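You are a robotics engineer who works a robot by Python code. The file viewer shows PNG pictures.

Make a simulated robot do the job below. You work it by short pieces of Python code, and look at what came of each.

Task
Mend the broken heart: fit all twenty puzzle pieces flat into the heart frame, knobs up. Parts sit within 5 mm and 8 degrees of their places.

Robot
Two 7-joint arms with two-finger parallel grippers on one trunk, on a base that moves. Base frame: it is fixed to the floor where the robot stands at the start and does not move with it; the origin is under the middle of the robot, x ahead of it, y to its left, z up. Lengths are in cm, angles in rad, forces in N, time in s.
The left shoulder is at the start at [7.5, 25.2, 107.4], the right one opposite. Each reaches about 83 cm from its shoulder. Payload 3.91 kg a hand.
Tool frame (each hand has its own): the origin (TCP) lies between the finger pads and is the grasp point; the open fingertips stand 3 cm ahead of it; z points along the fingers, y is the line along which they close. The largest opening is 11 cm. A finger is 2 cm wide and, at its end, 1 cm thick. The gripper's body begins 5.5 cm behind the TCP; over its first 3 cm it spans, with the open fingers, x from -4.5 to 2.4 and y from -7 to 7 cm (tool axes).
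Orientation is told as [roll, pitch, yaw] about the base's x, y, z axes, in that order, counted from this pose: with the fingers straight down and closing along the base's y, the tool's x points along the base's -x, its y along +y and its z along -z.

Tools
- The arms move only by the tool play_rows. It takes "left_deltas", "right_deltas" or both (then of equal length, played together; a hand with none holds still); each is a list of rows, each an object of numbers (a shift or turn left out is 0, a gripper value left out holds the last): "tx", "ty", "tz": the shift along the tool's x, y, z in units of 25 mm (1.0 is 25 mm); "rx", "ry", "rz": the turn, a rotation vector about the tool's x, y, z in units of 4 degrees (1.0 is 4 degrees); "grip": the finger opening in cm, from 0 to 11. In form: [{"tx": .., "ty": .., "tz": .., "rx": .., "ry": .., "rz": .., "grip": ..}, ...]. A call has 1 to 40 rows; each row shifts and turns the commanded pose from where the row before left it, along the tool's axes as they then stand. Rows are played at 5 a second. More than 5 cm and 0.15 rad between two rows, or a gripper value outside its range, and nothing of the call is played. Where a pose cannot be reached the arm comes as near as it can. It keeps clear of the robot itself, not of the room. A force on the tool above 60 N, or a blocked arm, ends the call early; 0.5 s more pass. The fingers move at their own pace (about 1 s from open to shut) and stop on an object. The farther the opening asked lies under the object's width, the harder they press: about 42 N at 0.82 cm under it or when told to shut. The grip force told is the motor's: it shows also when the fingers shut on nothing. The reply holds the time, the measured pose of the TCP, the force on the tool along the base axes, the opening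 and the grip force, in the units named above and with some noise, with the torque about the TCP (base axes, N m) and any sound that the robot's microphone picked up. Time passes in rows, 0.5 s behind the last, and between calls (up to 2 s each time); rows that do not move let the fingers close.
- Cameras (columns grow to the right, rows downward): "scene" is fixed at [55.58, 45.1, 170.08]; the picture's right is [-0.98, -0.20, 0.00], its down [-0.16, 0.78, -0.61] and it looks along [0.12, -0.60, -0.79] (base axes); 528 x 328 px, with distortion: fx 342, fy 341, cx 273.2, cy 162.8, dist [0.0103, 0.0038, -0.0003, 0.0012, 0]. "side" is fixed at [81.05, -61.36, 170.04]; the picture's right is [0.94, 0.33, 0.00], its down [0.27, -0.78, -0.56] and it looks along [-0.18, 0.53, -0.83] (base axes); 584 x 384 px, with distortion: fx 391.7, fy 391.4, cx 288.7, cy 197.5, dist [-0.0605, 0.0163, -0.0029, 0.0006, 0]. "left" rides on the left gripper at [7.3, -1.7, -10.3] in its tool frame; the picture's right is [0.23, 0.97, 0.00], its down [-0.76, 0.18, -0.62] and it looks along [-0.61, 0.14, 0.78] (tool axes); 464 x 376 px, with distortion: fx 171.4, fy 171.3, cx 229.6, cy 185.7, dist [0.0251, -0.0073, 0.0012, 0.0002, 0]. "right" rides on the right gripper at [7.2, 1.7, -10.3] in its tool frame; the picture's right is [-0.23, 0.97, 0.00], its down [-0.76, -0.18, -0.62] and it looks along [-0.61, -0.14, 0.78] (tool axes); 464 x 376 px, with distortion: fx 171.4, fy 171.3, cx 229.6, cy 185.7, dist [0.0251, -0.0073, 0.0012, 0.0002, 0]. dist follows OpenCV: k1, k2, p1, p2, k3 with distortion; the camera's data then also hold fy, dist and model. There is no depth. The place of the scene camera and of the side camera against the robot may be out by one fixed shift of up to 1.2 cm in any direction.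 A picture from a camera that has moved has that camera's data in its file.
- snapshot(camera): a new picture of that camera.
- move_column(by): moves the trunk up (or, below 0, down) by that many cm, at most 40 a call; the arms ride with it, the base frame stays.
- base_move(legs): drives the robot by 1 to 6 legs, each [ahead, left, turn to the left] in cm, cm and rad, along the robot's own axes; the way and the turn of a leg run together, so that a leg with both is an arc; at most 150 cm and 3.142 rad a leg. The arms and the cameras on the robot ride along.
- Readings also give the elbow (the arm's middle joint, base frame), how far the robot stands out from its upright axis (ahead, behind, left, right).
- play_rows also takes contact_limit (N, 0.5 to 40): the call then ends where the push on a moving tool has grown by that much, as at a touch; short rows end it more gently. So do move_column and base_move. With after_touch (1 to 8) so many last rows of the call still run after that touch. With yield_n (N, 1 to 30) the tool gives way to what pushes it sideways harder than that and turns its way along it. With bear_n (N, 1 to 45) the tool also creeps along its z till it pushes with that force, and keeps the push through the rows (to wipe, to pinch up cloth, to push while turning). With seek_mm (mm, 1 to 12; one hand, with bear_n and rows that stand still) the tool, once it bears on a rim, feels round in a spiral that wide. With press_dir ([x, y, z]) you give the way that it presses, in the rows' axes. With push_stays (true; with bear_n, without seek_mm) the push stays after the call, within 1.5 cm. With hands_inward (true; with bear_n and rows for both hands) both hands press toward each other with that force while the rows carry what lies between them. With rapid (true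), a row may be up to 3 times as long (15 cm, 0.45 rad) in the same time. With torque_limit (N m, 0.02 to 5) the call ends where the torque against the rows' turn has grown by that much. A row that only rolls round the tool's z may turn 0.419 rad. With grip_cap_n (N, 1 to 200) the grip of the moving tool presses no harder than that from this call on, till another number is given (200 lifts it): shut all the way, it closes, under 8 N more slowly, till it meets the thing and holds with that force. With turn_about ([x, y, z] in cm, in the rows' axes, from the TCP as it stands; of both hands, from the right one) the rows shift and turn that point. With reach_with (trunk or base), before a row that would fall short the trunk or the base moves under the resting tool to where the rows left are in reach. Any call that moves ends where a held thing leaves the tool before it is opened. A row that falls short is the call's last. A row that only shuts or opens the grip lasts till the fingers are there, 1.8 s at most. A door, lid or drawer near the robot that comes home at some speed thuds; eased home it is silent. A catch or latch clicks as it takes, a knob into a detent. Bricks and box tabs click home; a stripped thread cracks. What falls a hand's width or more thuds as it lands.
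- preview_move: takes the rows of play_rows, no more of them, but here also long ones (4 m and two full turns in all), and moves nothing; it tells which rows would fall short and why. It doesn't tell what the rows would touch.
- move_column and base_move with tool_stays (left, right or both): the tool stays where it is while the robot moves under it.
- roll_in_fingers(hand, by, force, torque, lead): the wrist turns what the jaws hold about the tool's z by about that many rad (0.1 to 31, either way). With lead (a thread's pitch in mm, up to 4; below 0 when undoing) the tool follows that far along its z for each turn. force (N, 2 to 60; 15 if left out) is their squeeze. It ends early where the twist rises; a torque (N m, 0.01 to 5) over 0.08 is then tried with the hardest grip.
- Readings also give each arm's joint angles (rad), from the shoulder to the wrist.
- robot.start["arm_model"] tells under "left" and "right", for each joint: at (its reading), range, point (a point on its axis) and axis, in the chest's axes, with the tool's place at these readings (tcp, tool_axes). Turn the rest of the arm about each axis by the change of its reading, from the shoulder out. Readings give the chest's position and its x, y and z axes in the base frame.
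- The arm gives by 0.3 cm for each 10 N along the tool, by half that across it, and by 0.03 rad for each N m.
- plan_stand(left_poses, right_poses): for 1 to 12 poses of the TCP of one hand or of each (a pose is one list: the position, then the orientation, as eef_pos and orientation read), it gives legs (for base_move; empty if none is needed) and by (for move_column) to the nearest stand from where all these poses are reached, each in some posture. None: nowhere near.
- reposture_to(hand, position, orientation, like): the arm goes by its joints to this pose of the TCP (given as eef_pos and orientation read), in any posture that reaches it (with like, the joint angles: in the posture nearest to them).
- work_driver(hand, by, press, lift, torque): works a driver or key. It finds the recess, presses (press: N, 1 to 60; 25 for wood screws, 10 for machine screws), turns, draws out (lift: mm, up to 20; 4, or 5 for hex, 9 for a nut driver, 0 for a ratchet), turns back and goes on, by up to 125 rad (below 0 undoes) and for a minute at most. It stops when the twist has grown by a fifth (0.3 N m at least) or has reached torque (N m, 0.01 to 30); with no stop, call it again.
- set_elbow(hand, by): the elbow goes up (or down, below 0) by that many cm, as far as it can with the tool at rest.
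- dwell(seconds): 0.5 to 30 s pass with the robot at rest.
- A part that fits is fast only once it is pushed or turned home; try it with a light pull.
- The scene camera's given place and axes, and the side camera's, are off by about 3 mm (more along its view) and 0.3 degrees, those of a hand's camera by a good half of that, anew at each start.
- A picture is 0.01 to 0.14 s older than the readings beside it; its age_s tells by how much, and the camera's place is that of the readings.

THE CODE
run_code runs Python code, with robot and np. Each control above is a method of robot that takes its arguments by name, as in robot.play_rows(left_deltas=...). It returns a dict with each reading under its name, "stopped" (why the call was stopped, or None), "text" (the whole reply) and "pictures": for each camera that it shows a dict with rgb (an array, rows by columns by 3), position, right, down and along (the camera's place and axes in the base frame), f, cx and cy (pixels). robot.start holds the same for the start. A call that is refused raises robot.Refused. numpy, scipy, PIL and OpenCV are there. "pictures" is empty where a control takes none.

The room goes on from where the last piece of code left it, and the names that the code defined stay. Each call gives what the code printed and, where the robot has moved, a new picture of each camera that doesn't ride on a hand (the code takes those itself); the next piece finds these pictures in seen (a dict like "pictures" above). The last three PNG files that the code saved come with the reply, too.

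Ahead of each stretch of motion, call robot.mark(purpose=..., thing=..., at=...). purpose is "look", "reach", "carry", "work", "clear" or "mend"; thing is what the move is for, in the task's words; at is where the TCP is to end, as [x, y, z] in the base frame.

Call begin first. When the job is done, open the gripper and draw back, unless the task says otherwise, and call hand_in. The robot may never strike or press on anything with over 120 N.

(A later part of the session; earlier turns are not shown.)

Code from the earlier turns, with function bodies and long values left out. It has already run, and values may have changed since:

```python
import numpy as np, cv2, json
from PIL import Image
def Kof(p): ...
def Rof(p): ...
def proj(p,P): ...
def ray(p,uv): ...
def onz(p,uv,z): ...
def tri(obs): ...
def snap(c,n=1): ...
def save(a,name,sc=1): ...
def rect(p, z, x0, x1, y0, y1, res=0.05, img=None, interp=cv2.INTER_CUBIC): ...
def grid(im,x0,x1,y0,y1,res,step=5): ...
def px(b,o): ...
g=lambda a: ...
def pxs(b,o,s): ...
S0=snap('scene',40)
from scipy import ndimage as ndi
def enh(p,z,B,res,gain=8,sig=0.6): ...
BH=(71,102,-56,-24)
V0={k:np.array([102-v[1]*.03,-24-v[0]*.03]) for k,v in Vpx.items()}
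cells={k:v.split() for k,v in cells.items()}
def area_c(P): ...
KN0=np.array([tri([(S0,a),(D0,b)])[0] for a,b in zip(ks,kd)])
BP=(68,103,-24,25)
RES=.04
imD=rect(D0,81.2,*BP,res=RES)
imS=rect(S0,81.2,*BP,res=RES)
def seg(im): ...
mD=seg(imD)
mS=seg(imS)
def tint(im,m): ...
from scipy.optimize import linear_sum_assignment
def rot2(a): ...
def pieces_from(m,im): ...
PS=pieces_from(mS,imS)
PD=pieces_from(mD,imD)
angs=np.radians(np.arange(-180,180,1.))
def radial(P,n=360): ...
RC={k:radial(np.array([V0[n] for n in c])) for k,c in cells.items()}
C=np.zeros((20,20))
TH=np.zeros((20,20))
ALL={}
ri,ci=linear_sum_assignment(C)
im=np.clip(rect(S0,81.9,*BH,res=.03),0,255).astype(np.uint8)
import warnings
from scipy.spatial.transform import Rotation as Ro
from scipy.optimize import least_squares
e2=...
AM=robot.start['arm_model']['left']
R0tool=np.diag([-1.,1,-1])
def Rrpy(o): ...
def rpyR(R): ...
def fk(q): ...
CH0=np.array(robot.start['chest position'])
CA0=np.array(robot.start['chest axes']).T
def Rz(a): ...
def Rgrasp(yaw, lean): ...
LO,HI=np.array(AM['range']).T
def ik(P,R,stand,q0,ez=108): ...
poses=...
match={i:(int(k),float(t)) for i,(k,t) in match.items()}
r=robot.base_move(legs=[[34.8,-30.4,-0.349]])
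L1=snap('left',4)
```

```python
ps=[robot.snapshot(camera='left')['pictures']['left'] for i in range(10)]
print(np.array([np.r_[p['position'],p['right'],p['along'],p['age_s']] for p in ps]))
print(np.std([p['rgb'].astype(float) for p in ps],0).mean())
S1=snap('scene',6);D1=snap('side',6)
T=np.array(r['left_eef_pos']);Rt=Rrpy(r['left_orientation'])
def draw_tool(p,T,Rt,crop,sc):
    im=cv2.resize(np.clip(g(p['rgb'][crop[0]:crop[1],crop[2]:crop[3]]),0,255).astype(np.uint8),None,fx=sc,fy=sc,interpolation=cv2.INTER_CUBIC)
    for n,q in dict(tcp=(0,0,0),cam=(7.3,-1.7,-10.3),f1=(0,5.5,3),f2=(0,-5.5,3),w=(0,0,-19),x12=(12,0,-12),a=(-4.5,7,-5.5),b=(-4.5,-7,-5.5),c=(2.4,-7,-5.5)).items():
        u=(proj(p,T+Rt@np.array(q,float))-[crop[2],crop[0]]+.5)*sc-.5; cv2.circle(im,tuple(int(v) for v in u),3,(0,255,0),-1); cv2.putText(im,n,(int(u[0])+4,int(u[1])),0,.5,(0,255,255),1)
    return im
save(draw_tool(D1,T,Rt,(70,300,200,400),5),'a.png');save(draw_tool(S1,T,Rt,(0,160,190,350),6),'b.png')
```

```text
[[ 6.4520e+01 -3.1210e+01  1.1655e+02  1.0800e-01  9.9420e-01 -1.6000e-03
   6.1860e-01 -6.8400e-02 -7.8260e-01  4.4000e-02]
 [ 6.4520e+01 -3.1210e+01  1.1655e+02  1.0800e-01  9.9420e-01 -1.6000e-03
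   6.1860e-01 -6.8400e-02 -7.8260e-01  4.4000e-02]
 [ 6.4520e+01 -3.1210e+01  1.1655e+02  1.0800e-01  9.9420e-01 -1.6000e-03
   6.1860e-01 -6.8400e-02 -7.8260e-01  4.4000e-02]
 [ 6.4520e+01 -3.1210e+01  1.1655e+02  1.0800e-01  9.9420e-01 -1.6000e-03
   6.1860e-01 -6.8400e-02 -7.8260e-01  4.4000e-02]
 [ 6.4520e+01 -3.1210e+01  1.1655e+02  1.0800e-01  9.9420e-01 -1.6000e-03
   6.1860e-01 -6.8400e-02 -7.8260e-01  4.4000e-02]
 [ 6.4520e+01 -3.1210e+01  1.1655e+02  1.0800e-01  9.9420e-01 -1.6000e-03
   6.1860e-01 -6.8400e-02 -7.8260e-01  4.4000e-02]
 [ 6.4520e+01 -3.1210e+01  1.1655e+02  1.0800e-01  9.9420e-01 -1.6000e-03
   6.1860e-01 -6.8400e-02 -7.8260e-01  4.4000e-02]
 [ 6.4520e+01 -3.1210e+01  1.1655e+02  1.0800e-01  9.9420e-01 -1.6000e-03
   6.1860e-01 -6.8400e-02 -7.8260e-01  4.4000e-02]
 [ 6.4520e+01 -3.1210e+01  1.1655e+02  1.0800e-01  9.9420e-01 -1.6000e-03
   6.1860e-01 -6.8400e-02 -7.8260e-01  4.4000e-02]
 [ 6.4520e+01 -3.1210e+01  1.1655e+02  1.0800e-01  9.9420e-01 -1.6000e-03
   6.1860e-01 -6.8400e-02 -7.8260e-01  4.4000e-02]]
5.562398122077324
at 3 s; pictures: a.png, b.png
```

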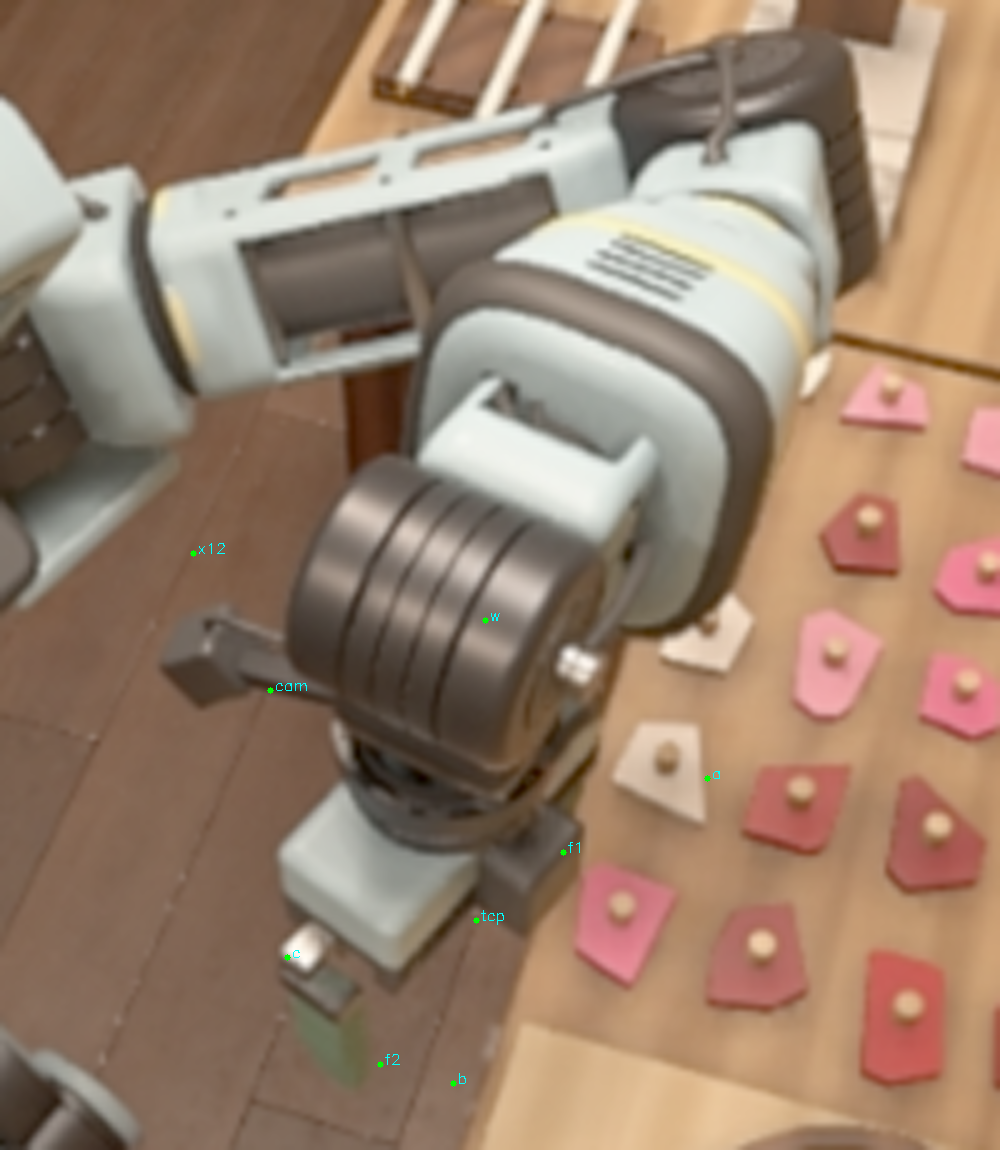

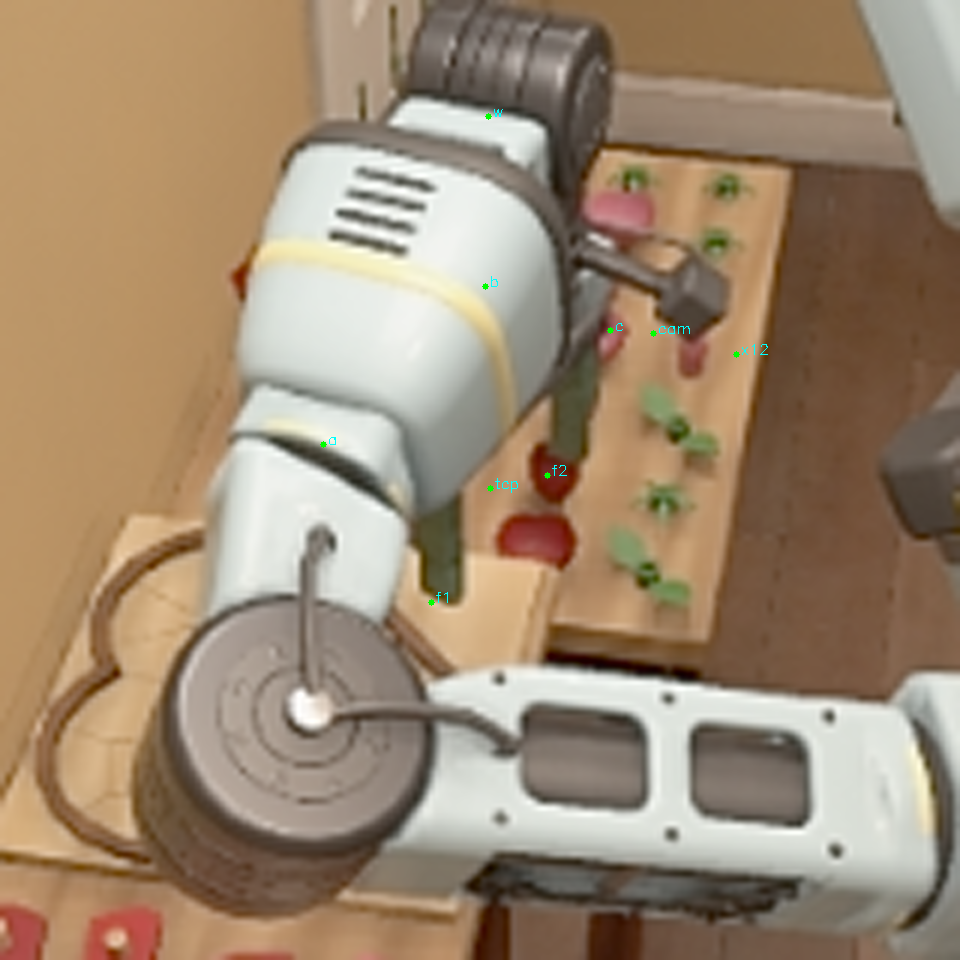

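```python
from scipy.interpolate import CubicSpline, PchipInterpolator
az=np.arctan2(0.14125,0.60695);tl=np.arccos(0.78205)
al=np.array([-np.sin(tl)*np.cos(az),np.sin(tl)*np.sin(az),np.cos(tl)]);rt=np.array([np.sin(az),np.cos(az),0]);dn=np.cross(al,rt)
MR=np.array([rt,dn,al]).T; MP=np.array([7.28,-1.68,-10.28])
def tool_of(p):
    U,_,Vt=np.linalg.svd(Rof(p).T);Rc=U@Vt;R=Rc@MR.T
    return p['position']-R@MP,R
P_,R_=tool_of(L1);print(P_,rpyR(R_))
CMD=dict(P=P_.copy(),R=Rz(rpyR(R_)[2])@R0tool,yaw=np.degrees(rpyR(R_)[2]),lean=0.,grip=11.)
LOG=[];VIEWS={'L1':L1}
def mkrows(poses,grips):
    P,R=CMD['P'].copy(),CMD['R'].copy();rows=[]
    for (Pn,Rn),gp in zip(poses,grips):
        t=R.T@(Pn-P)/2.5;w=np.degrees(Ro.from_matrix(R.T@Rn).as_rotvec())/4
        row=dict(tx=t[0],ty=t[1],tz=t[2],rx=w[0],ry=w[1],rz=w[2]);row={k:round(float(v),5) for k,v in row.items()}
        if gp is not None: row['grip']=round(float(gp),2)
        rows.append(row);P,R=Pn,Rn
    return rows
def path(wps,vmax=4.0,wmax=7.8,nmin=3):
    # wps: list of (x,y,z,yaw,lean); a smooth curve through them, eased at both ends
    W=np.array([np.r_[CMD['P'],CMD['yaw'],CMD['lean']]]+[np.array(w,float) for w in wps])
    cost=lambda d:np.maximum(np.linalg.norm(d[:,:3],axis=1)/vmax,np.linalg.norm(d[:,3:],axis=1)/wmax)
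    u=np.r_[0,np.cumsum(np.sqrt(cost(np.diff(W,axis=0)))+1e-3)]
    f=PchipInterpolator(u,W);uu=np.linspace(0,u[-1],800);X=f(uu)
    s=np.r_[0,np.cumsum(cost(np.diff(X,axis=0))+1e-9)];L=s[-1]
    n=nmin
    while True:
        k=np.arange(n)+.5;v=np.minimum(1,np.minimum(k/1.6,(n-k)/2.2))
        if v.sum()>=L and True: break
        n+=1
    ss=np.cumsum(v)/v.sum()*L
    return f(np.interp(ss,s,uu))
def play(X,grip=None,gfrom=0,settle=0,preview=False,**kw):
    X=np.array(list(X)+[X[-1]]*settle)
    poses=[(x[:3],Rgrasp(x[3],x[4])) for x in X]
    grips=[grip if (grip is not None and i>=gfrom) else None for i in range(len(X))]
    rows=mkrows(poses,grips)
    if preview: return robot.preview_move(left_deltas=rows)
    r=robot.play_rows(left_deltas=rows,**kw)
    CMD.update(P=poses[-1][0].copy(),R=poses[-1][1],yaw=X[-1][3],lean=X[-1][4])
    if grip is not None: CMD['grip']=grip
    LOG.append((dict(CMD),r))
    return r
def brief(r):
    print('t',r['time_s'],'stop',r['stopped'],'pos',r['left_eef_pos'],'ori',r['left_orientation'],'F',r['left_contact_force'],'M',r['left_moment'],'w',r['left_grip_width'],r['left_grasp_force'],'q',r['left_joint angles'],'el',r['left_elbow'])
def look(name,n=8):
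    p=snap('left',n);p['cmd']=dict(CMD);VIEWS[name]=p
    P,R=tool_of(p);print(name,'tool',P.round(2),'err',(P-CMD['P']).round(3),'rot err deg',np.degrees(Ro.from_matrix(R@CMD['R'].T).as_rotvec()).round(2))
    return p
X=path([(82.5,-39,94,-12,0)])
print(X.round(1));print(play(X,preview=True)['text'])
robot.mark(purpose='look',thing='heart frame outlines, on the way to the first piece',at=[82.5,-39,94])
r=play(X,settle=1);print(r['text'])
p=look('A',12);save(p['rgb'][:260],'a.png',3)
```

```text
[ 71.93371158 -32.04547314 106.26223711] [-0.00178663  0.00065659 -0.33682279]
[[ 72.6 -32.5 105.5 -18.9   0. ]
 [ 74.5 -33.7 103.3 -17.5   0. ]
 [ 76.5 -35.1 100.9 -16.1   0. ]
 [ 78.6 -36.4  98.5 -14.7   0. ]
 [ 80.6 -37.8  96.2 -13.3   0. ]
 [ 82.  -38.7  94.5 -12.3   0. ]
 [ 82.5 -39.   94.  -12.    0. ]]
every row is in reach
time_s: 5.3
left_eef_pos: [82.82, -39.07, 93.9]
left_orientation: [-0.002, -0.002, -0.214]
left_contact_force: [-0.2, 0.6, -0.1]
left_moment: [-0.02, 0.0, -0.02]
left_grip_width: 10.99
left_grasp_force: 0.0
left_joint angles: [2.231, 0.595, -1.538, 1.742, 1.672, -1.646, 1.276]
left_elbow: [77.24, -8.36, 110.19]
right_eef_pos: [53.61, -62.5, 114.66]
right_orientation: [0.0, -0.001, -0.34]
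right_contact_force: [0.2, -0.3, -0.7]
right_moment: [-0.01, -0.01, 0.0]
right_grip_width: 11.01
right_grasp_force: 0.1
right_joint angles: [0.218, 2.442, 1.086, 2.1, -0.614, 1.538, -1.998]
right_elbow: [31.12, -83.58, 132.3]
left joints allow a turn about the tool's z of: [4.189, -1.745]
trunk travel left (down, up): [-33.8, 17.6]
robot x, y, heading: [28.72, -35.6, -0.345]
stands out: [56.7, 31.0, 47.9, 52.1]
chest position: [34.48, -37.52, 108.07]
chest axes: [[0.802, -0.2826, -0.5263], [0.3324, 0.9431, 0.0], [0.4964, -0.175, 0.8503]]
A tool [ 82.71 -39.05  94.02] err [ 0.211 -0.045  0.022] rot err deg [-0.13 -0.17 -0.24]
at 5 s; pictures: scene, side, a.png
```

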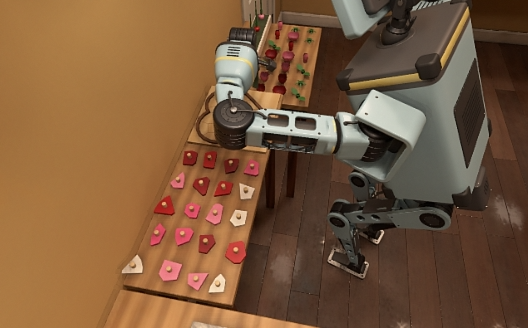

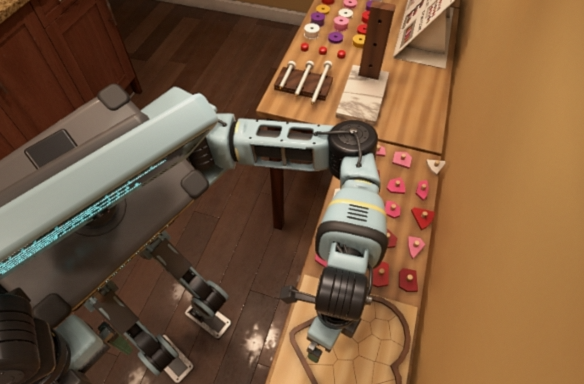

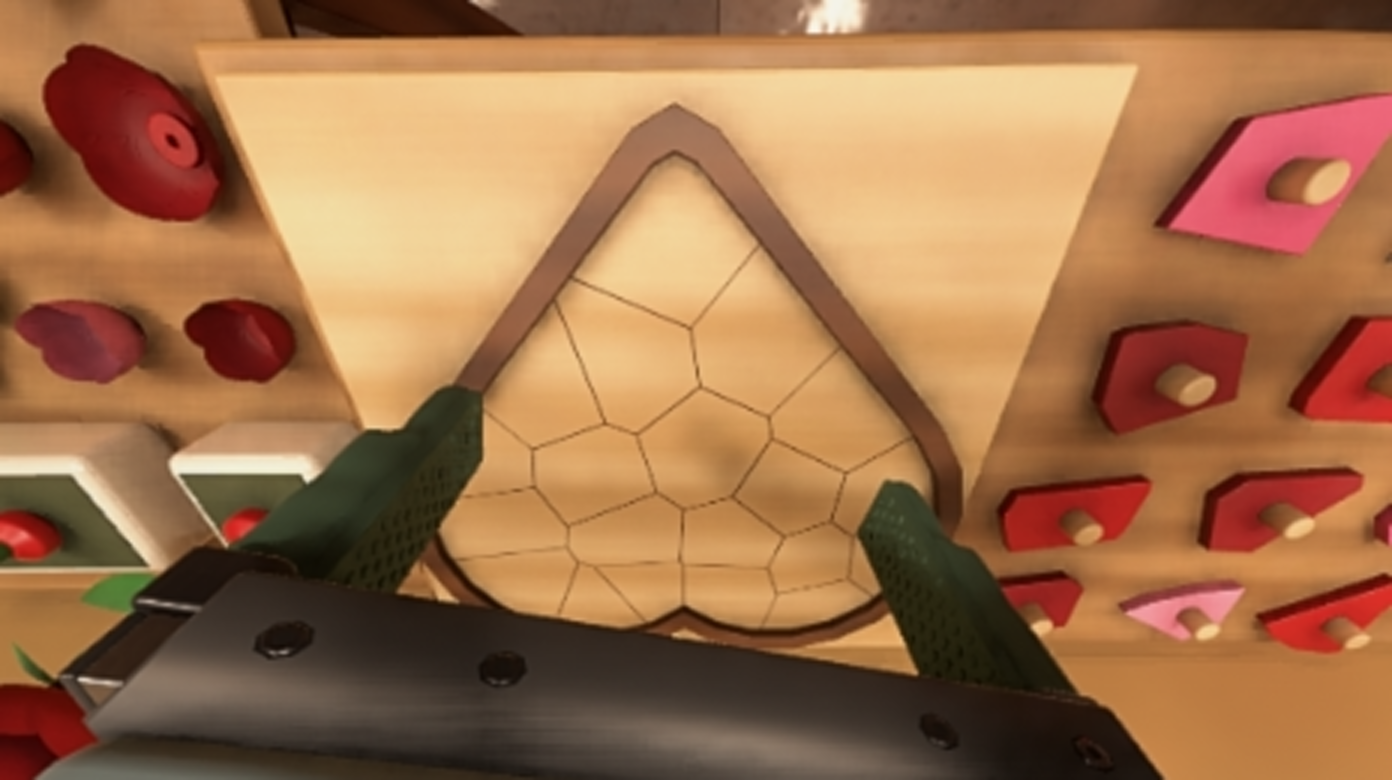

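```python
A=VIEWS['A'];L1=snap_keep=VIEWS['L1']
o=lambda b:pxs(b,[0,0],3)
pairs={'v17':([611,446],[692,327]),'v14':([620,474],[701,386]),'v15':([592,500],[638,433]),'v12':([669,496],[772,438]),'v11':([722,510],[846,472]),'v8':([631,540],[683,509]),'v23':([533,513],[533,448]),'v16':([573,498],[606,424]),'corner':([804,307],[1137,65]),'cornerR':([361,366],[214,75]),'tip out':([582,353],[675,103]),'k3':([917,344],[1327,183]),'k2':([902,446],[1195,388]),'k5':([1012,513],[1297,526]),'k8':([1099,579],[1354,638]),'p3 corner':([857,364],[1166,225]),'p3 c2':([942,374],[1300,255])}
for n,(a,b) in pairs.items():
    X,e=tri([(L1,o(a)),(A,o(b))]);print(n,X.round(2),np.round(e,2),V0.get(n))
BH2=(71,103,-56,-24)
save(grid(rect(A,81.5,*BH2,res=.03),*BH2,.03,2),'a.png')
save(A['rgb'][20:230,320:464],'b.png',6)
```

```text
v17 [ 81.21 -39.    81.15] [0.02 0.02] [ 80.85 -39.54]
v14 [ 83.41 -38.62  81.72] [0.12 0.12] [ 83.34 -39.06]
v15 [ 86.28 -41.66  80.41] [0.14 0.14] [ 85.65 -41.94]
v12 [ 85.83 -35.17  81.65] [0.14 0.14] [ 85.74 -35.55]
v11 [ 87.9  -31.11  81.15] [0.11 0.11] [ 87.45 -31.74]
v8 [ 91.04 -39.35  79.92] [0.13 0.13] [ 89.91 -39.6 ]
v23 [ 88.26 -47.72  78.35] [0.14 0.14] [ 86.55 -47.34]
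v16 [ 85.92 -43.2   80.32] [0.09 0.09] [ 85.11 -43.44]
corner [ 73.12 -24.96  81.31] [0.04 0.04] None
cornerR [ 73.78 -54.86  80.77] [0.07 0.07] None
tip out [ 74.28 -39.61  81.29] [0.09 0.09] None
k3 [ 75.88 -18.02  82.69] [0.19 0.19] None
k2 [ 82.93 -17.91  82.57] [0.12 0.12] None
k5 [89.76 -8.58 82.58] [0.17 0.17] None
k8 [97.61  0.58 82.64] [0.22 0.22] None
p3 corner [ 77.37 -21.1   80.7 ] [0.14 0.14] None
p3 c2 [ 78.41 -15.5   81.03] [0.04 0.04] None
at 5 s; pictures: a.png, b.png
```

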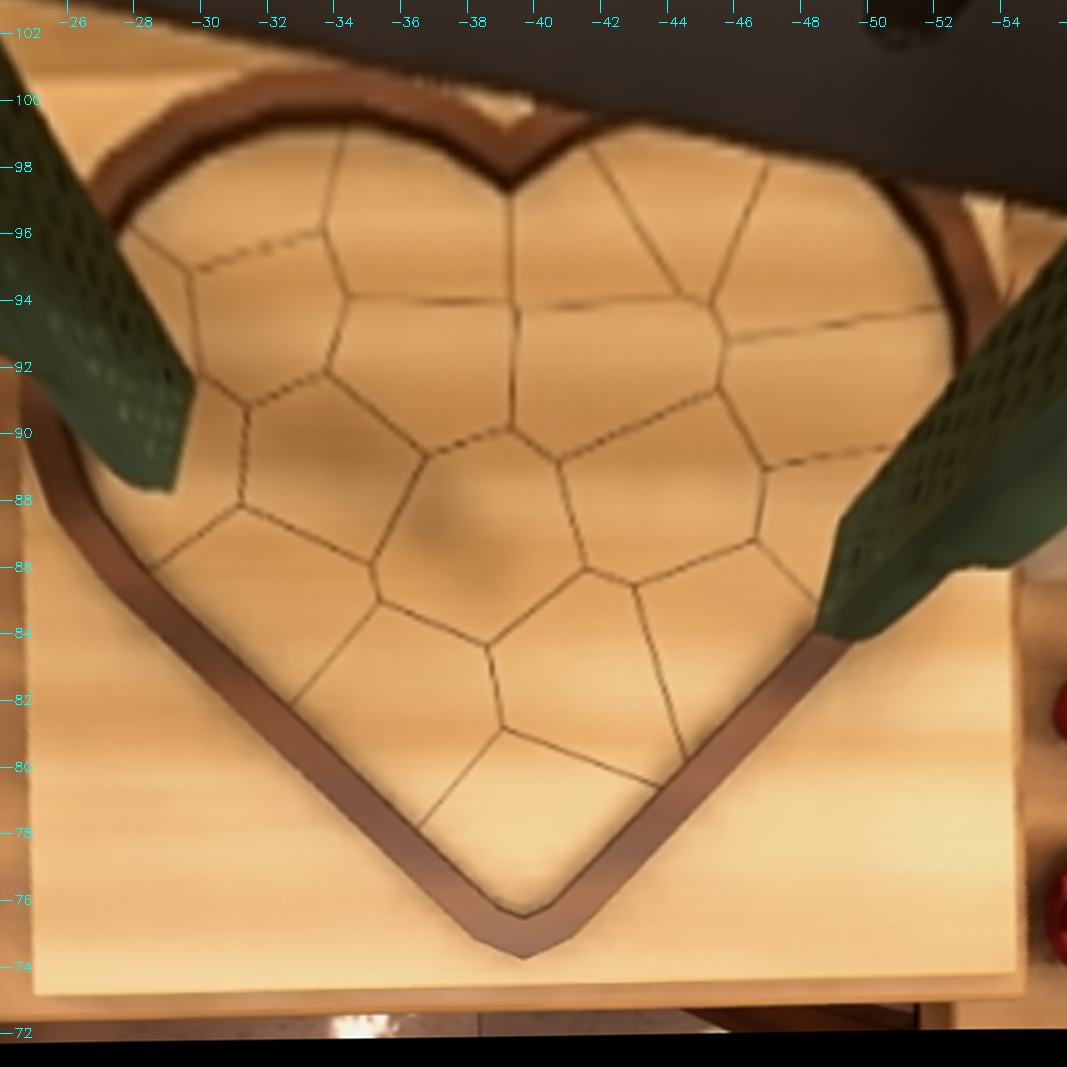

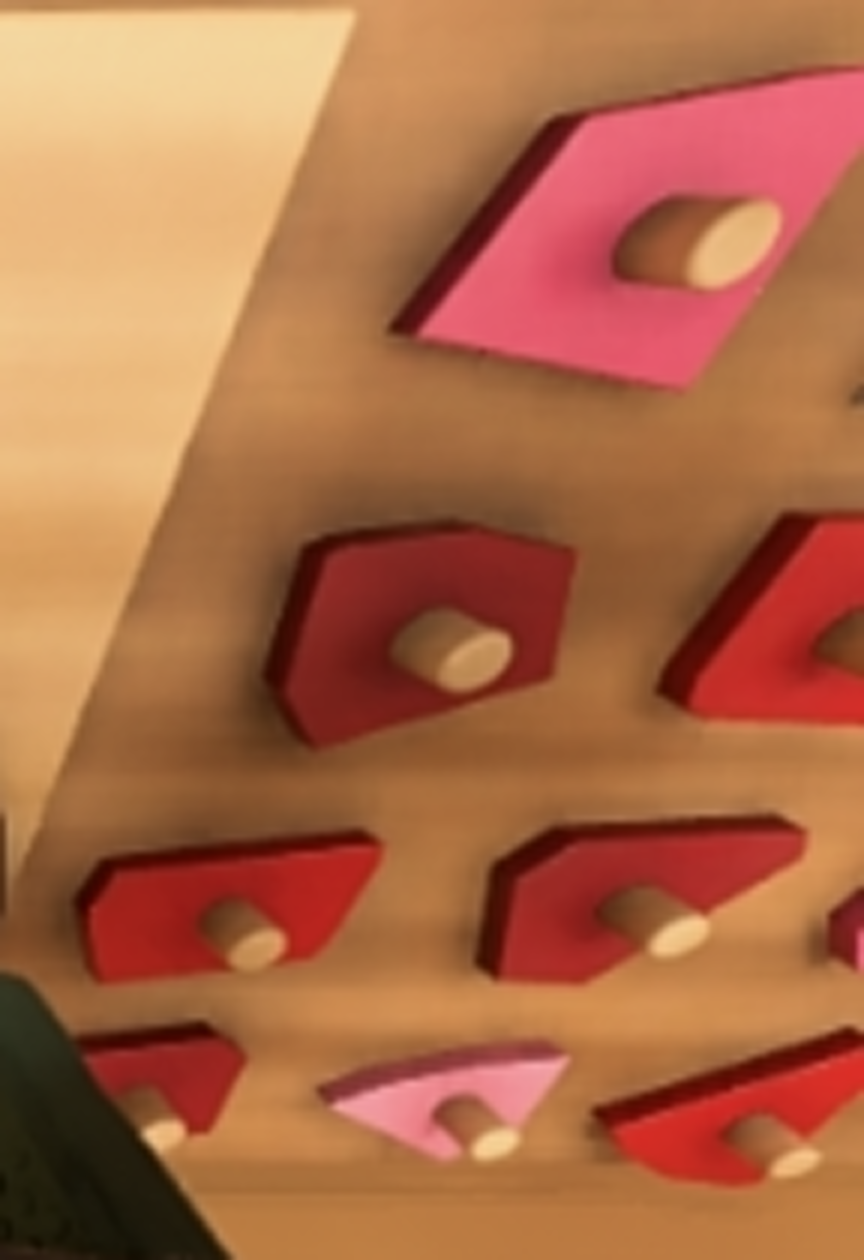

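```python
robot.mark(purpose='reach',thing='long pink puzzle piece',at=[82.5,0.2,84.4])
r=play(path([(83,-27,92.5,-10,0)]),grip=3.6,settle=1);brief(r)
p=look('B',12);save(p['rgb'][:260],'a.png',3)
r=play(path([(82.5,0.2,88.5,-7,0)]),settle=1);brief(r)
p=look('h10',12);save(p['rgb'][:260],'b.png',3)
```

```text
t 6.7 stop None pos [83.21, -27.23, 92.48] ori [0.001, -0.001, -0.173] F [0.7, 1.0, 0.7] M [0.01, 0.01, 0.0] w 3.56 0.0 q [2.192, 0.939, -1.517, 1.95, 1.646, -1.656, 1.182] el [73.67, 2.22, 108.7]
B tool [ 83.11 -27.18  92.46] err [ 0.106 -0.182 -0.038] rot err deg [-0.02 -0.09  0.23]
t 9.0 stop None pos [82.68, 0.06, 88.49] ori [0.002, -0.001, -0.125] F [0.5, 0.8, 0.3] M [0.03, 0.01, -0.04] w 3.56 0.0 q [2.063, 1.623, -1.492, 1.958, 1.578, -1.583, 0.545] el [56.61, 16.66, 107.07]
h10 tool [8.270e+01 4.000e-02 8.854e+01] err [ 0.202 -0.156  0.044] rot err deg [ 0.11 -0.1  -0.28]
at 9 s; pictures: scene, side, a.png, b.png
```

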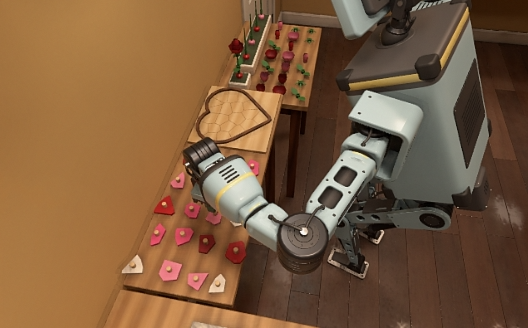

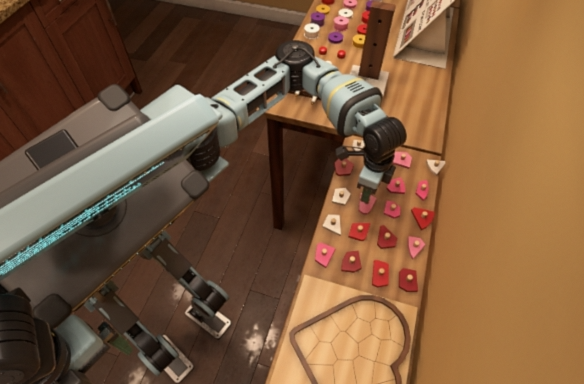

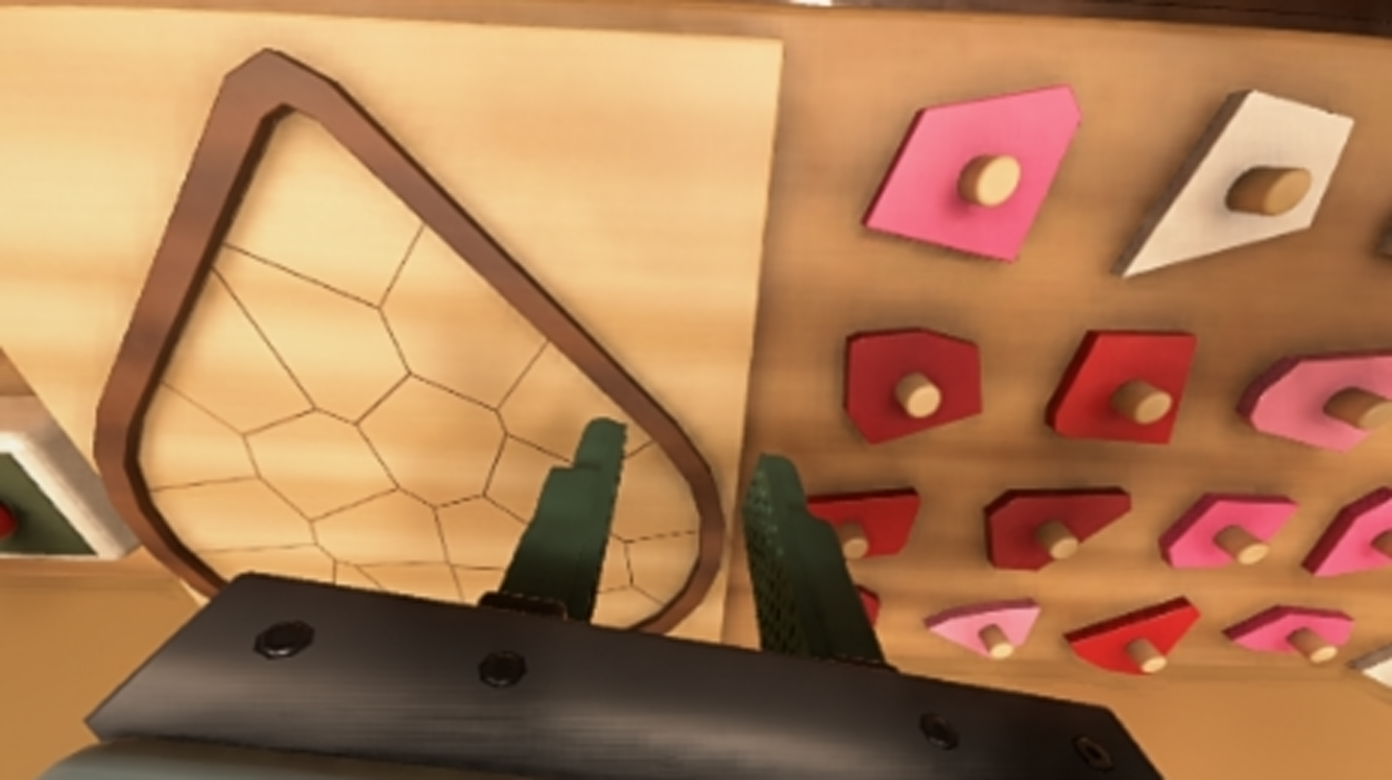

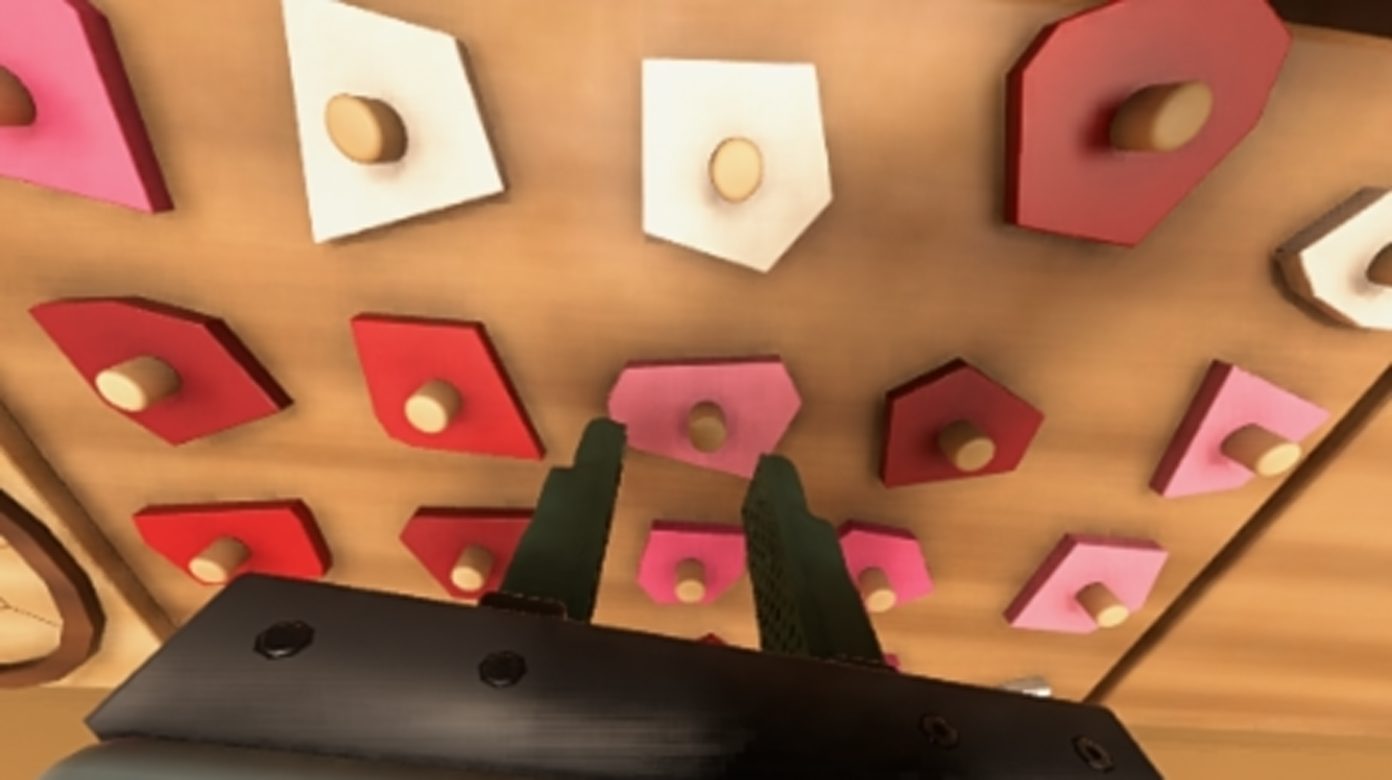

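```python
BODY=np.array([[0,250],[12,250],[18,224],[40,199],[58,180],[80,186],[158,196],[159,194],[191,197],[191,203],[298,217],[298,220],[372,231],[410,283],[464,360],[464,376],[0,376]],np.int32)
def gmask(p):
    if 'mask' in p: return p['mask']
    im=cv2.GaussianBlur(p['rgb'].astype(np.float32),(0,0),.7)
    m=((im[...,1]>0.88*im[...,0])&(im.mean(2)<135)).astype(np.uint8)
    m=cv2.morphologyEx(m,cv2.MORPH_OPEN,np.ones((2,2),np.uint8));m=cv2.morphologyEx(m,cv2.MORPH_CLOSE,np.ones((5,5),np.uint8))
    cv2.fillPoly(m,[BODY],1);m=cv2.dilate(m,np.ones((5,5),np.uint8));m[:2]=1;m[:,:2]=1;m[:,-2:]=1
    p['mask']=m;return m
def cam(p,he,dp=np.zeros(6)):
    U,_,Vt=np.linalg.svd(Rof(p).T);Rc=U@Vt
    pos=p['position']+Rc@he[3:]+dp[3:];Rc=Ro.from_rotvec(dp[:3]).as_matrix()@Rc@Ro.from_rotvec(he[:3]).as_matrix()
    return dict(p,position=pos,right=Rc[:,0],down=Rc[:,1],along=Rc[:,2])
def samp(img,uv):
    uv=np.asarray(uv,np.float32);sh=uv.shape[:-1]
    if img.ndim==2: return ndi.map_coordinates(img,[uv[...,1].ravel(),uv[...,0].ravel()],order=1,mode='nearest').reshape(sh)
    return np.stack([samp(img[...,c],uv) for c in range(3)],-1)
def masked(m,uv):
    u=np.round(uv).astype(int);ok=(u[...,0]>=0)&(u[...,0]<m.shape[1])&(u[...,1]>=0)&(u[...,1]<m.shape[0])
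    return ~ok|(m[np.clip(u[...,1],0,m.shape[0]-1),np.clip(u[...,0],0,m.shape[1]-1)]>0)
def edge_px(c,P0,P1,m0=0.25,m1=0.25):
    Lw=np.linalg.norm(P1-P0)
    if Lw<m0+m1+0.2: return None
    e=np.array([P0,P1]);
    if ((e-c['position'])@c['along']).min()<2: return None
    n=int(np.linalg.norm(np.diff(proj(c,e),axis=0))*(1-(m0+m1)/Lw))+1
    if n<3 or n>400: return None
    t=np.linspace(m0/Lw,1-m1/Lw,n);P=P0+t[:,None]*(P1-P0);uv=proj(c,P);d=proj(c,P+1e-3*(P1-P0))-uv
    d/=np.linalg.norm(d,axis=1,keepdims=True)
    return t,P,uv,np.c_[-d[:,1],d[:,0]]
def chunks(ok,size=9,mn=4):
    out=[];lab,n=ndi.label(ok)
    for l in range(1,n+1):
        idx=np.nonzero(lab==l)[0]
        if len(idx)>=mn: out+=np.array_split(idx,max(1,int(round(len(idx)/size))))
    return out
def meas_line(c,m,P0,P1,rng=2.5,m0=.3,m1=.3,occ=None):
    e=edge_px(c,P0,P1,m0,m1)
    if e is None: return []
    t,P,uv,nr=e;s=np.arange(-rng-2,rng+2.01,.25);Q=uv[:,None]+s[None,:,None]*nr[:,None]
    ok=~masked(m,Q).any(1)
    if occ is not None: ok&=~masked(occ,Q[:,np.abs(s)<=2.5]).any(1)
    pr=np.log(samp(c['rgb'].mean(2),Q)+5);out=[]
    for idx in chunks(ok):
        f=ndi.gaussian_filter1d(pr[idx].mean(0),3.2,order=2,mode='nearest')*16;f[np.abs(s)>rng]=-1;j=f.argmax()
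        if f[j]<0.012 or f[j-1]<0 or f[j+1]<0: continue
        sh=s[j]+.25*.5*(f[j-1]-f[j+1])/(f[j-1]-2*f[j]+f[j+1]);k=idx[len(idx)//2]
        out.append((t[k],uv[k]+sh*nr[k],nr[k],min(1,len(idx)/8)**.5))
    return out
fromA=lambda u,v:np.array([103-v*.03,-24-u*.03])
Vp=dict(v1=(190,272),v2=(324,232),v3=(348,296),v4=(327,373),v5=(247,406),v6=(198,374),v7=(512,301),v7b=(517,310),v8=(511,428),v9=(427,455),v10=(558,463),v11=(241,506),v12=(371,565),v13=(381,601),v14=(487,646),v15=(586,569),v16=(634,586),v17=(503,728),v18=(680,295),v19=(711,303),v20=(726,341),v21=(719,388),v22=(765,469),v23=(755,540),
b1=(130,226),b2=(346,132),b3=(509,195),b4=(588,143),b5=(780,135),b6=(943,306),b7=(945,437),b8=(822,607),b9=(687,762),b10=(662,789),b11=(416,827),b12=(290,708),b13=(150,572),b14=(80,405))
V={k:fromA(*v) for k,v in Vp.items()}
cells={1:'b14 b1 v1 v6',2:'b1 b2 v2 v1',3:'v1 v2 v3 v4 v5 v6',4:'b2 b3 v7 v3 v2',5:'v3 v7 v7b v8 v9 v4',6:'b3 b4 v18 v7b v7',7:'b4 b5 v19 v18',8:'b5 b6 v20 v19',9:'v7b v18 v19 v20 v21 v10 v8',10:'b6 b7 v22 v21 v20',11:'v10 v21 v22 v23 v16 v15',12:'b7 b8 v23 v22',13:'b8 b9 v16 v23',14:'b9 b10 v17 v14 v15 v16',15:'b10 b11 v17',16:'b11 b12 v13 v14 v17',17:'b12 b13 v11 v12 v13',18:'b13 b14 v6 v5 v11',19:'v5 v4 v9 v12 v11',20:'v9 v8 v10 v15 v14 v13 v12'}
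cells={k:v.split() for k,v in cells.items()}
EDG=sorted({tuple(sorted((c[i],c[(i+1)%len(c)]),reverse=True)) for c in cells.values() for i in range(len(c)) if not(c[i][0]=='b' and c[(i+1)%len(c)][0]=='b')})
VN=list(V);print(len(EDG))
HE=np.zeros(6);ZB=81.5;DP={n:np.zeros(6) for n in VIEWS}
def ba_lines(names,rng):
    global ZB,V
    obs={}
    for n in names:
        c=cam(VIEWS[n],HE,DP[n]);o_=[]
        for a,b in EDG:
            for t,uv,nr,w in meas_line(c,gmask(VIEWS[n]),np.r_[V[a],ZB],np.r_[V[b],ZB],rng,.3,.7 if b[0]=='b' else .3): o_.append((VN.index(a),VN.index(b),t,*uv,*nr,w))
        obs[n]=np.array(o_)
    Vi=np.array([V[k] for k in VN]);nv=Vi.size
    def f(x):
        Vx=x[:nv].reshape(-1,2);out=[(Vx-Vi).ravel()/1.0]
        for j,n in enumerate(names):
            dp=x[nv+1+6*j:nv+7+6*j];o_=obs[n];c=cam(VIEWS[n],HE,dp)
            P=Vx[o_[:,0].astype(int)]*(1-o_[:,2:3])+Vx[o_[:,1].astype(int)]*o_[:,2:3]
            e=((proj(c,np.c_[P,np.full(len(P),x[nv])])-o_[:,3:5])*o_[:,5:7]).sum(1)*o_[:,7]/.15
            out+=[e/(1+(e/3)**2)**.25,dp/[.003,.003,.003,.1,.1,.1]]
        return np.concatenate(out)
    s=least_squares(f,np.r_[Vi.ravel(),ZB,np.concatenate([DP[n] for n in names])],x_scale='jac');x=s.x
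    V={k:x[2*i:2*i+2] for i,k in enumerate(VN)};ZB=x[nv]
    for j,n in enumerate(names): DP[n]=x[nv+1+6*j:nv+7+6*j]
    print('zb %.2f'%ZB,'rms %.2f px'%(np.sqrt(np.mean(s.fun**2))*.15),{n:len(obs[n]) for n in names})
for rng in (3,3,2,1.5): ba_lines(['A','B','L1'],rng)
for n in ('A','B','L1'): print(n,np.degrees(DP[n][:3]).round(2),DP[n][3:].round(2))
BH2=(71,103,-56,-24)
for n,fn in (('A','a.png'),('B','b.png'),('L1','c.png')):
    save(grid(rect(cam(VIEWS[n],HE,DP[n]),ZB+.6,*BH2,res=.03),*BH2,.03,2),fn)
```

```text
43
zb 81.44 rms 0.04 px {'A': 76, 'B': 57, 'L1': 42}
zb 81.43 rms 0.04 px {'A': 76, 'B': 57, 'L1': 43}
zb 81.43 rms 0.04 px {'A': 76, 'B': 59, 'L1': 42}
zb 81.42 rms 0.05 px {'A': 76, 'B': 60, 'L1': 44}
A [-0.06  0.05  0.01] [ 0.01 -0.01 -0.07]
B [ 0.03 -0.02 -0.01] [-0.04  0.    0.05]
L1 [-0.02 -0.11 -0.  ] [0.03 0.01 0.02]
at 9 s; pictures: a.png, b.png, c.png
```

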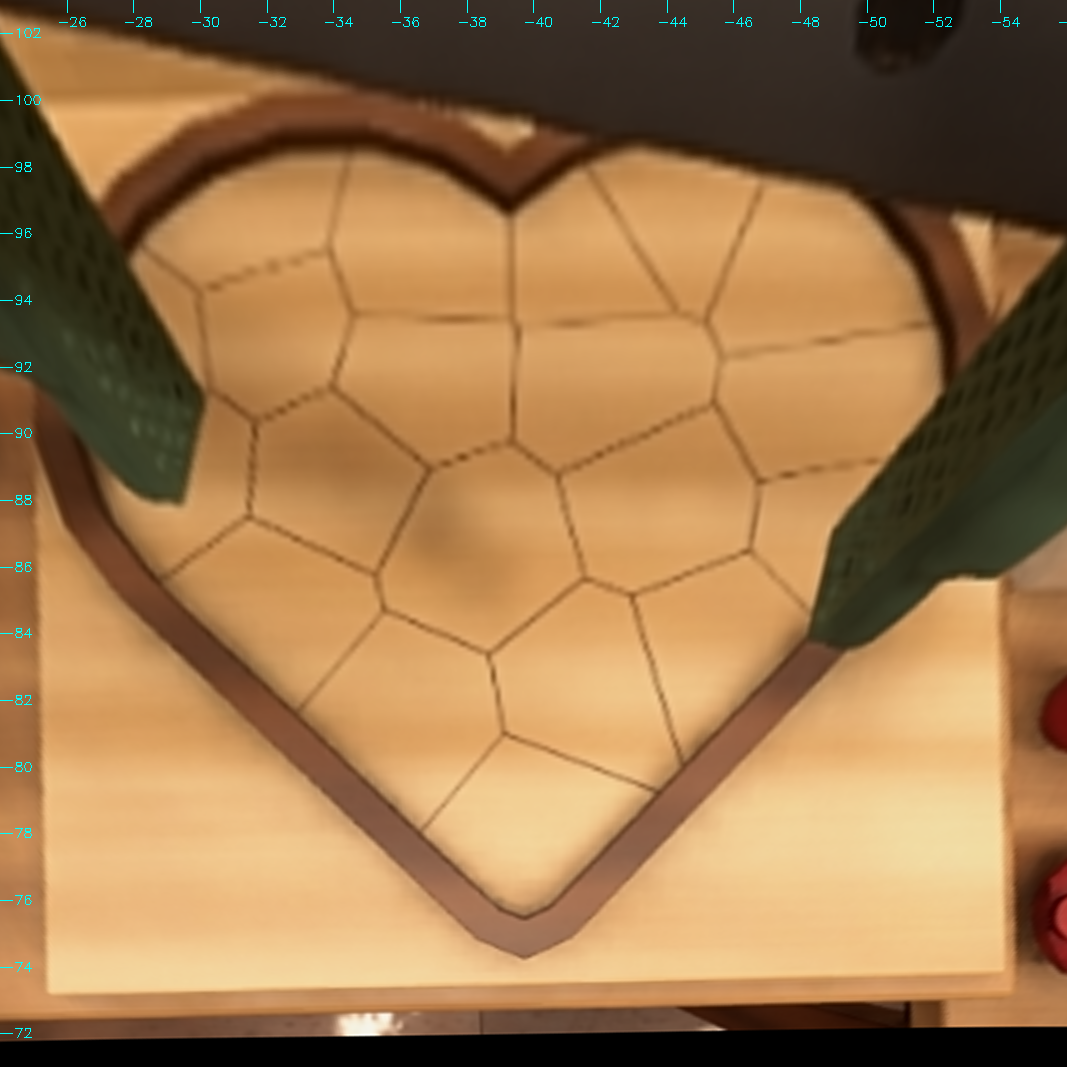

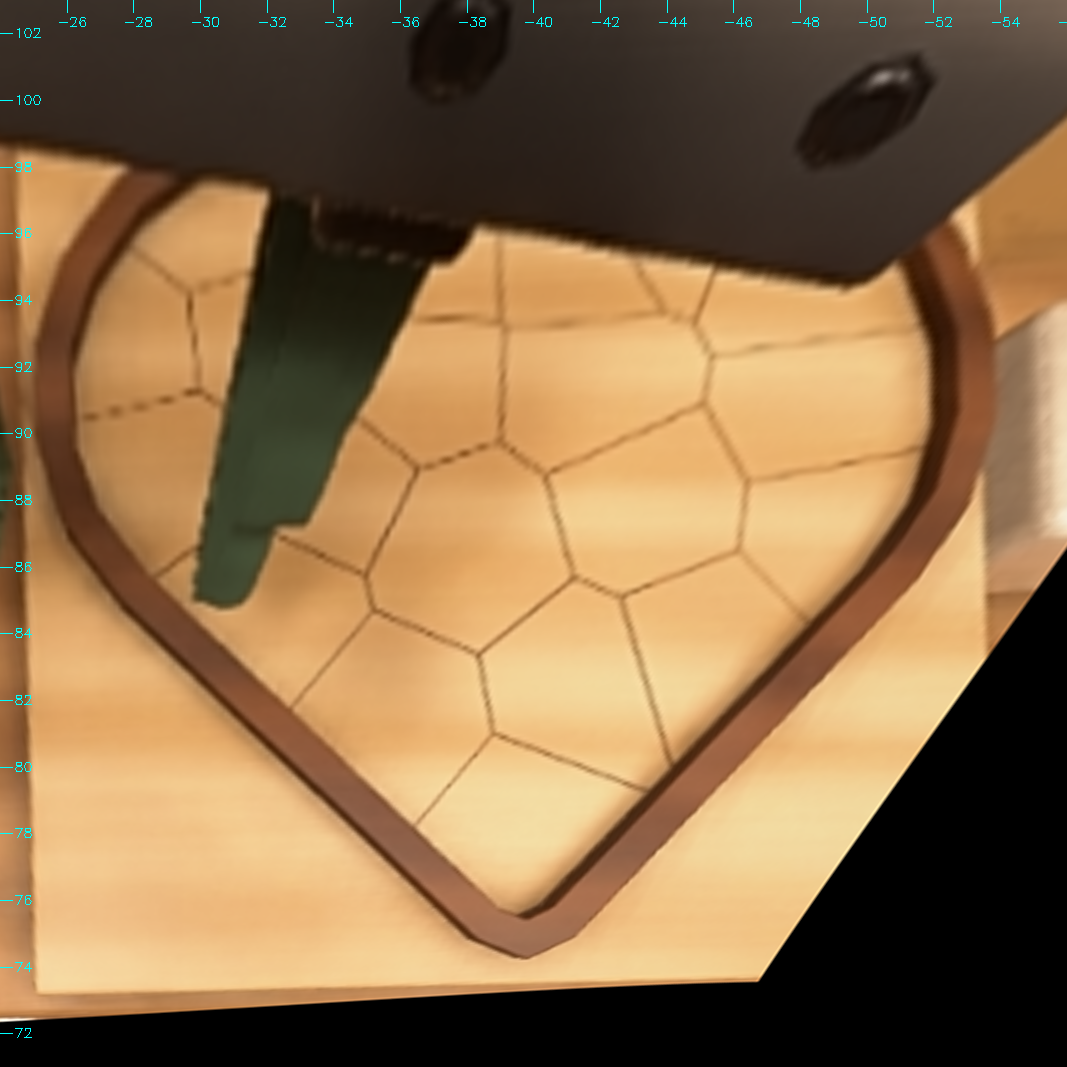

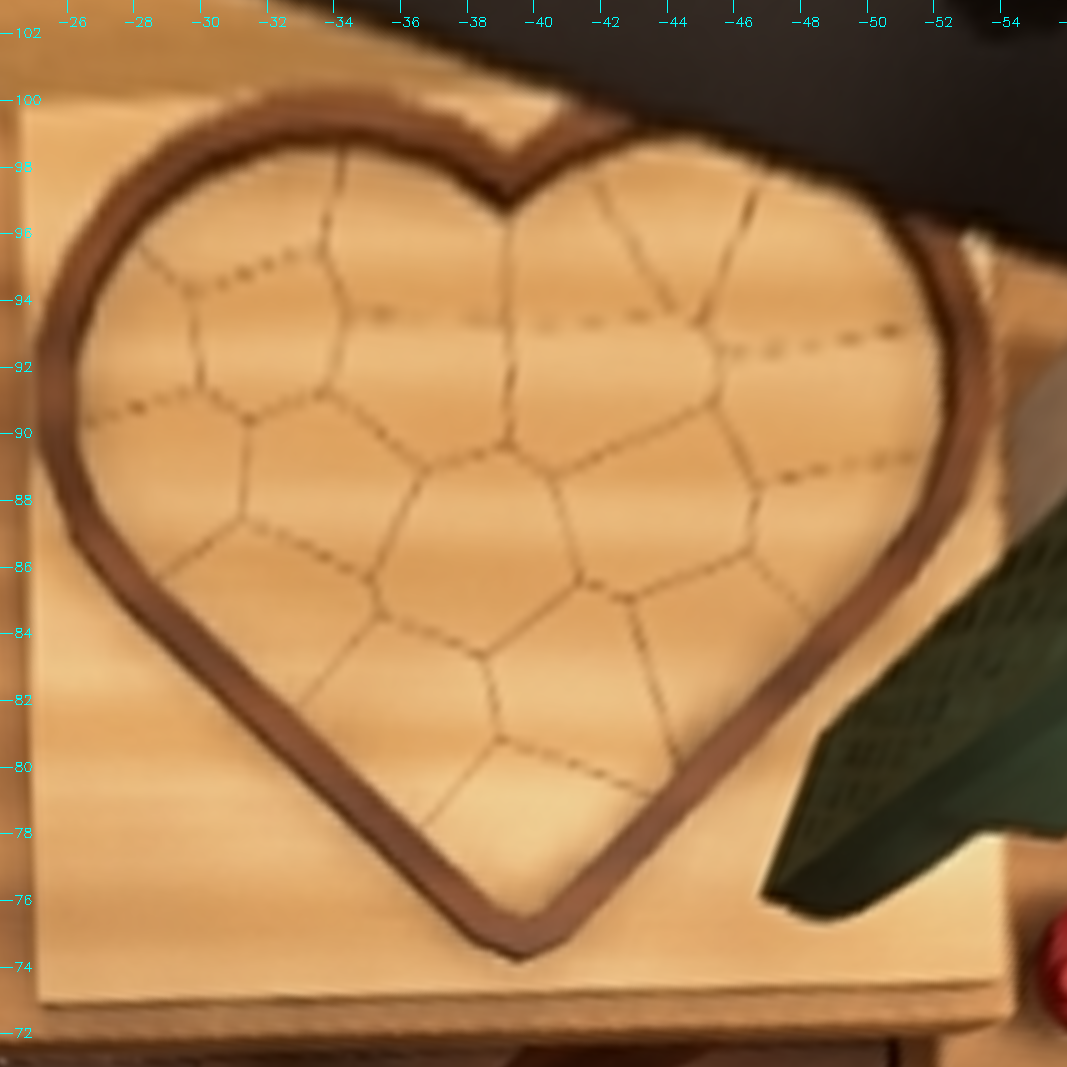

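```python
H=VIEWS['h10']
np.set_printoptions(linewidth=200,suppress=True)
def ycc(a): return cv2.cvtColor(a.astype(np.float32),cv2.COLOR_RGB2YCrCb)
Y=ycc(H['rgb'])
print('white left edge');print(Y[40:50,208:221].mean(0).T.round(0))
print('pink near edge');print(Y[113:127,232:238].mean(1).T.round(0))
print('red near edge');print(Y[99:113,135:139].mean(1).T.round(0))
print('red far edge');print(Y[144:158,158:161].mean(1).T.round(0))
print('red side');print(Y[45:55,328:346].mean(0).T.round(0))
im=H['rgb'][90:190,170:300]
Image.fromarray(np.clip(im,0,255).astype(np.uint8)).resize((1300,1000),Image.NEAREST).save('a.png')
```

```text
white left edge
[[169. 168. 163. 159. 156. 160. 222. 243. 244. 244. 244. 244. 244.]
 [ 31.  31.  30.  29.  27.  23.  15.   6.   3.   2.   2.   2.   2.]
 [-31. -31. -30. -29. -28. -25. -18. -10.  -6.  -5.  -4.  -4.  -4.]]
pink near edge
[[114. 110. 107. 102. 100.  97.  68.  63.  84. 146. 145. 143. 141. 139.]
 [ 29.  28.  28.  27.  26.  27.  30.  34.  41.  48.  53.  54.  54.  54.]
 [-27. -26. -25. -24. -23. -20. -17. -15. -15. -15. -15. -16. -16. -16.]]
red near edge
[[147. 144. 142. 139. 139. 137.  86.  59.  70. 110. 119. 117. 117. 116.]
 [ 35.  34.  34.  33.  32.  32.  35.  42.  56.  72.  81.  83.  83.  83.]
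 [-35. -34. -33. -33. -31. -29. -25. -24. -25. -28. -30. -31. -31. -31.]]
red far edge
[[102. 103. 103. 102. 101. 100. 102. 118. 130. 130. 127. 125. 126. 127.]
 [ 84.  85.  86.  85.  84.  81.  72.  56.  42.  36.  34.  34.  34.  34.]
 [-30. -30. -30. -30. -30. -30. -31. -32. -33. -33. -33. -33. -33. -34.]]
red side
[[ 97.  91.  83.  74.  67.  64.  60.  33.  31.  34.  35.  47.  91. 121. 121. 120. 122. 122.]
 [ 25.  24.  23.  22.  20.  20.  22.  25.  29.  33.  38.  45.  51.  53.  52.  51.  51.  50.]
 [-24. -23. -22. -20. -19. -18. -16. -15. -15. -16. -17. -19. -21. -22. -22. -22. -22. -22.]]
at 9 s; pictures: a.png
```

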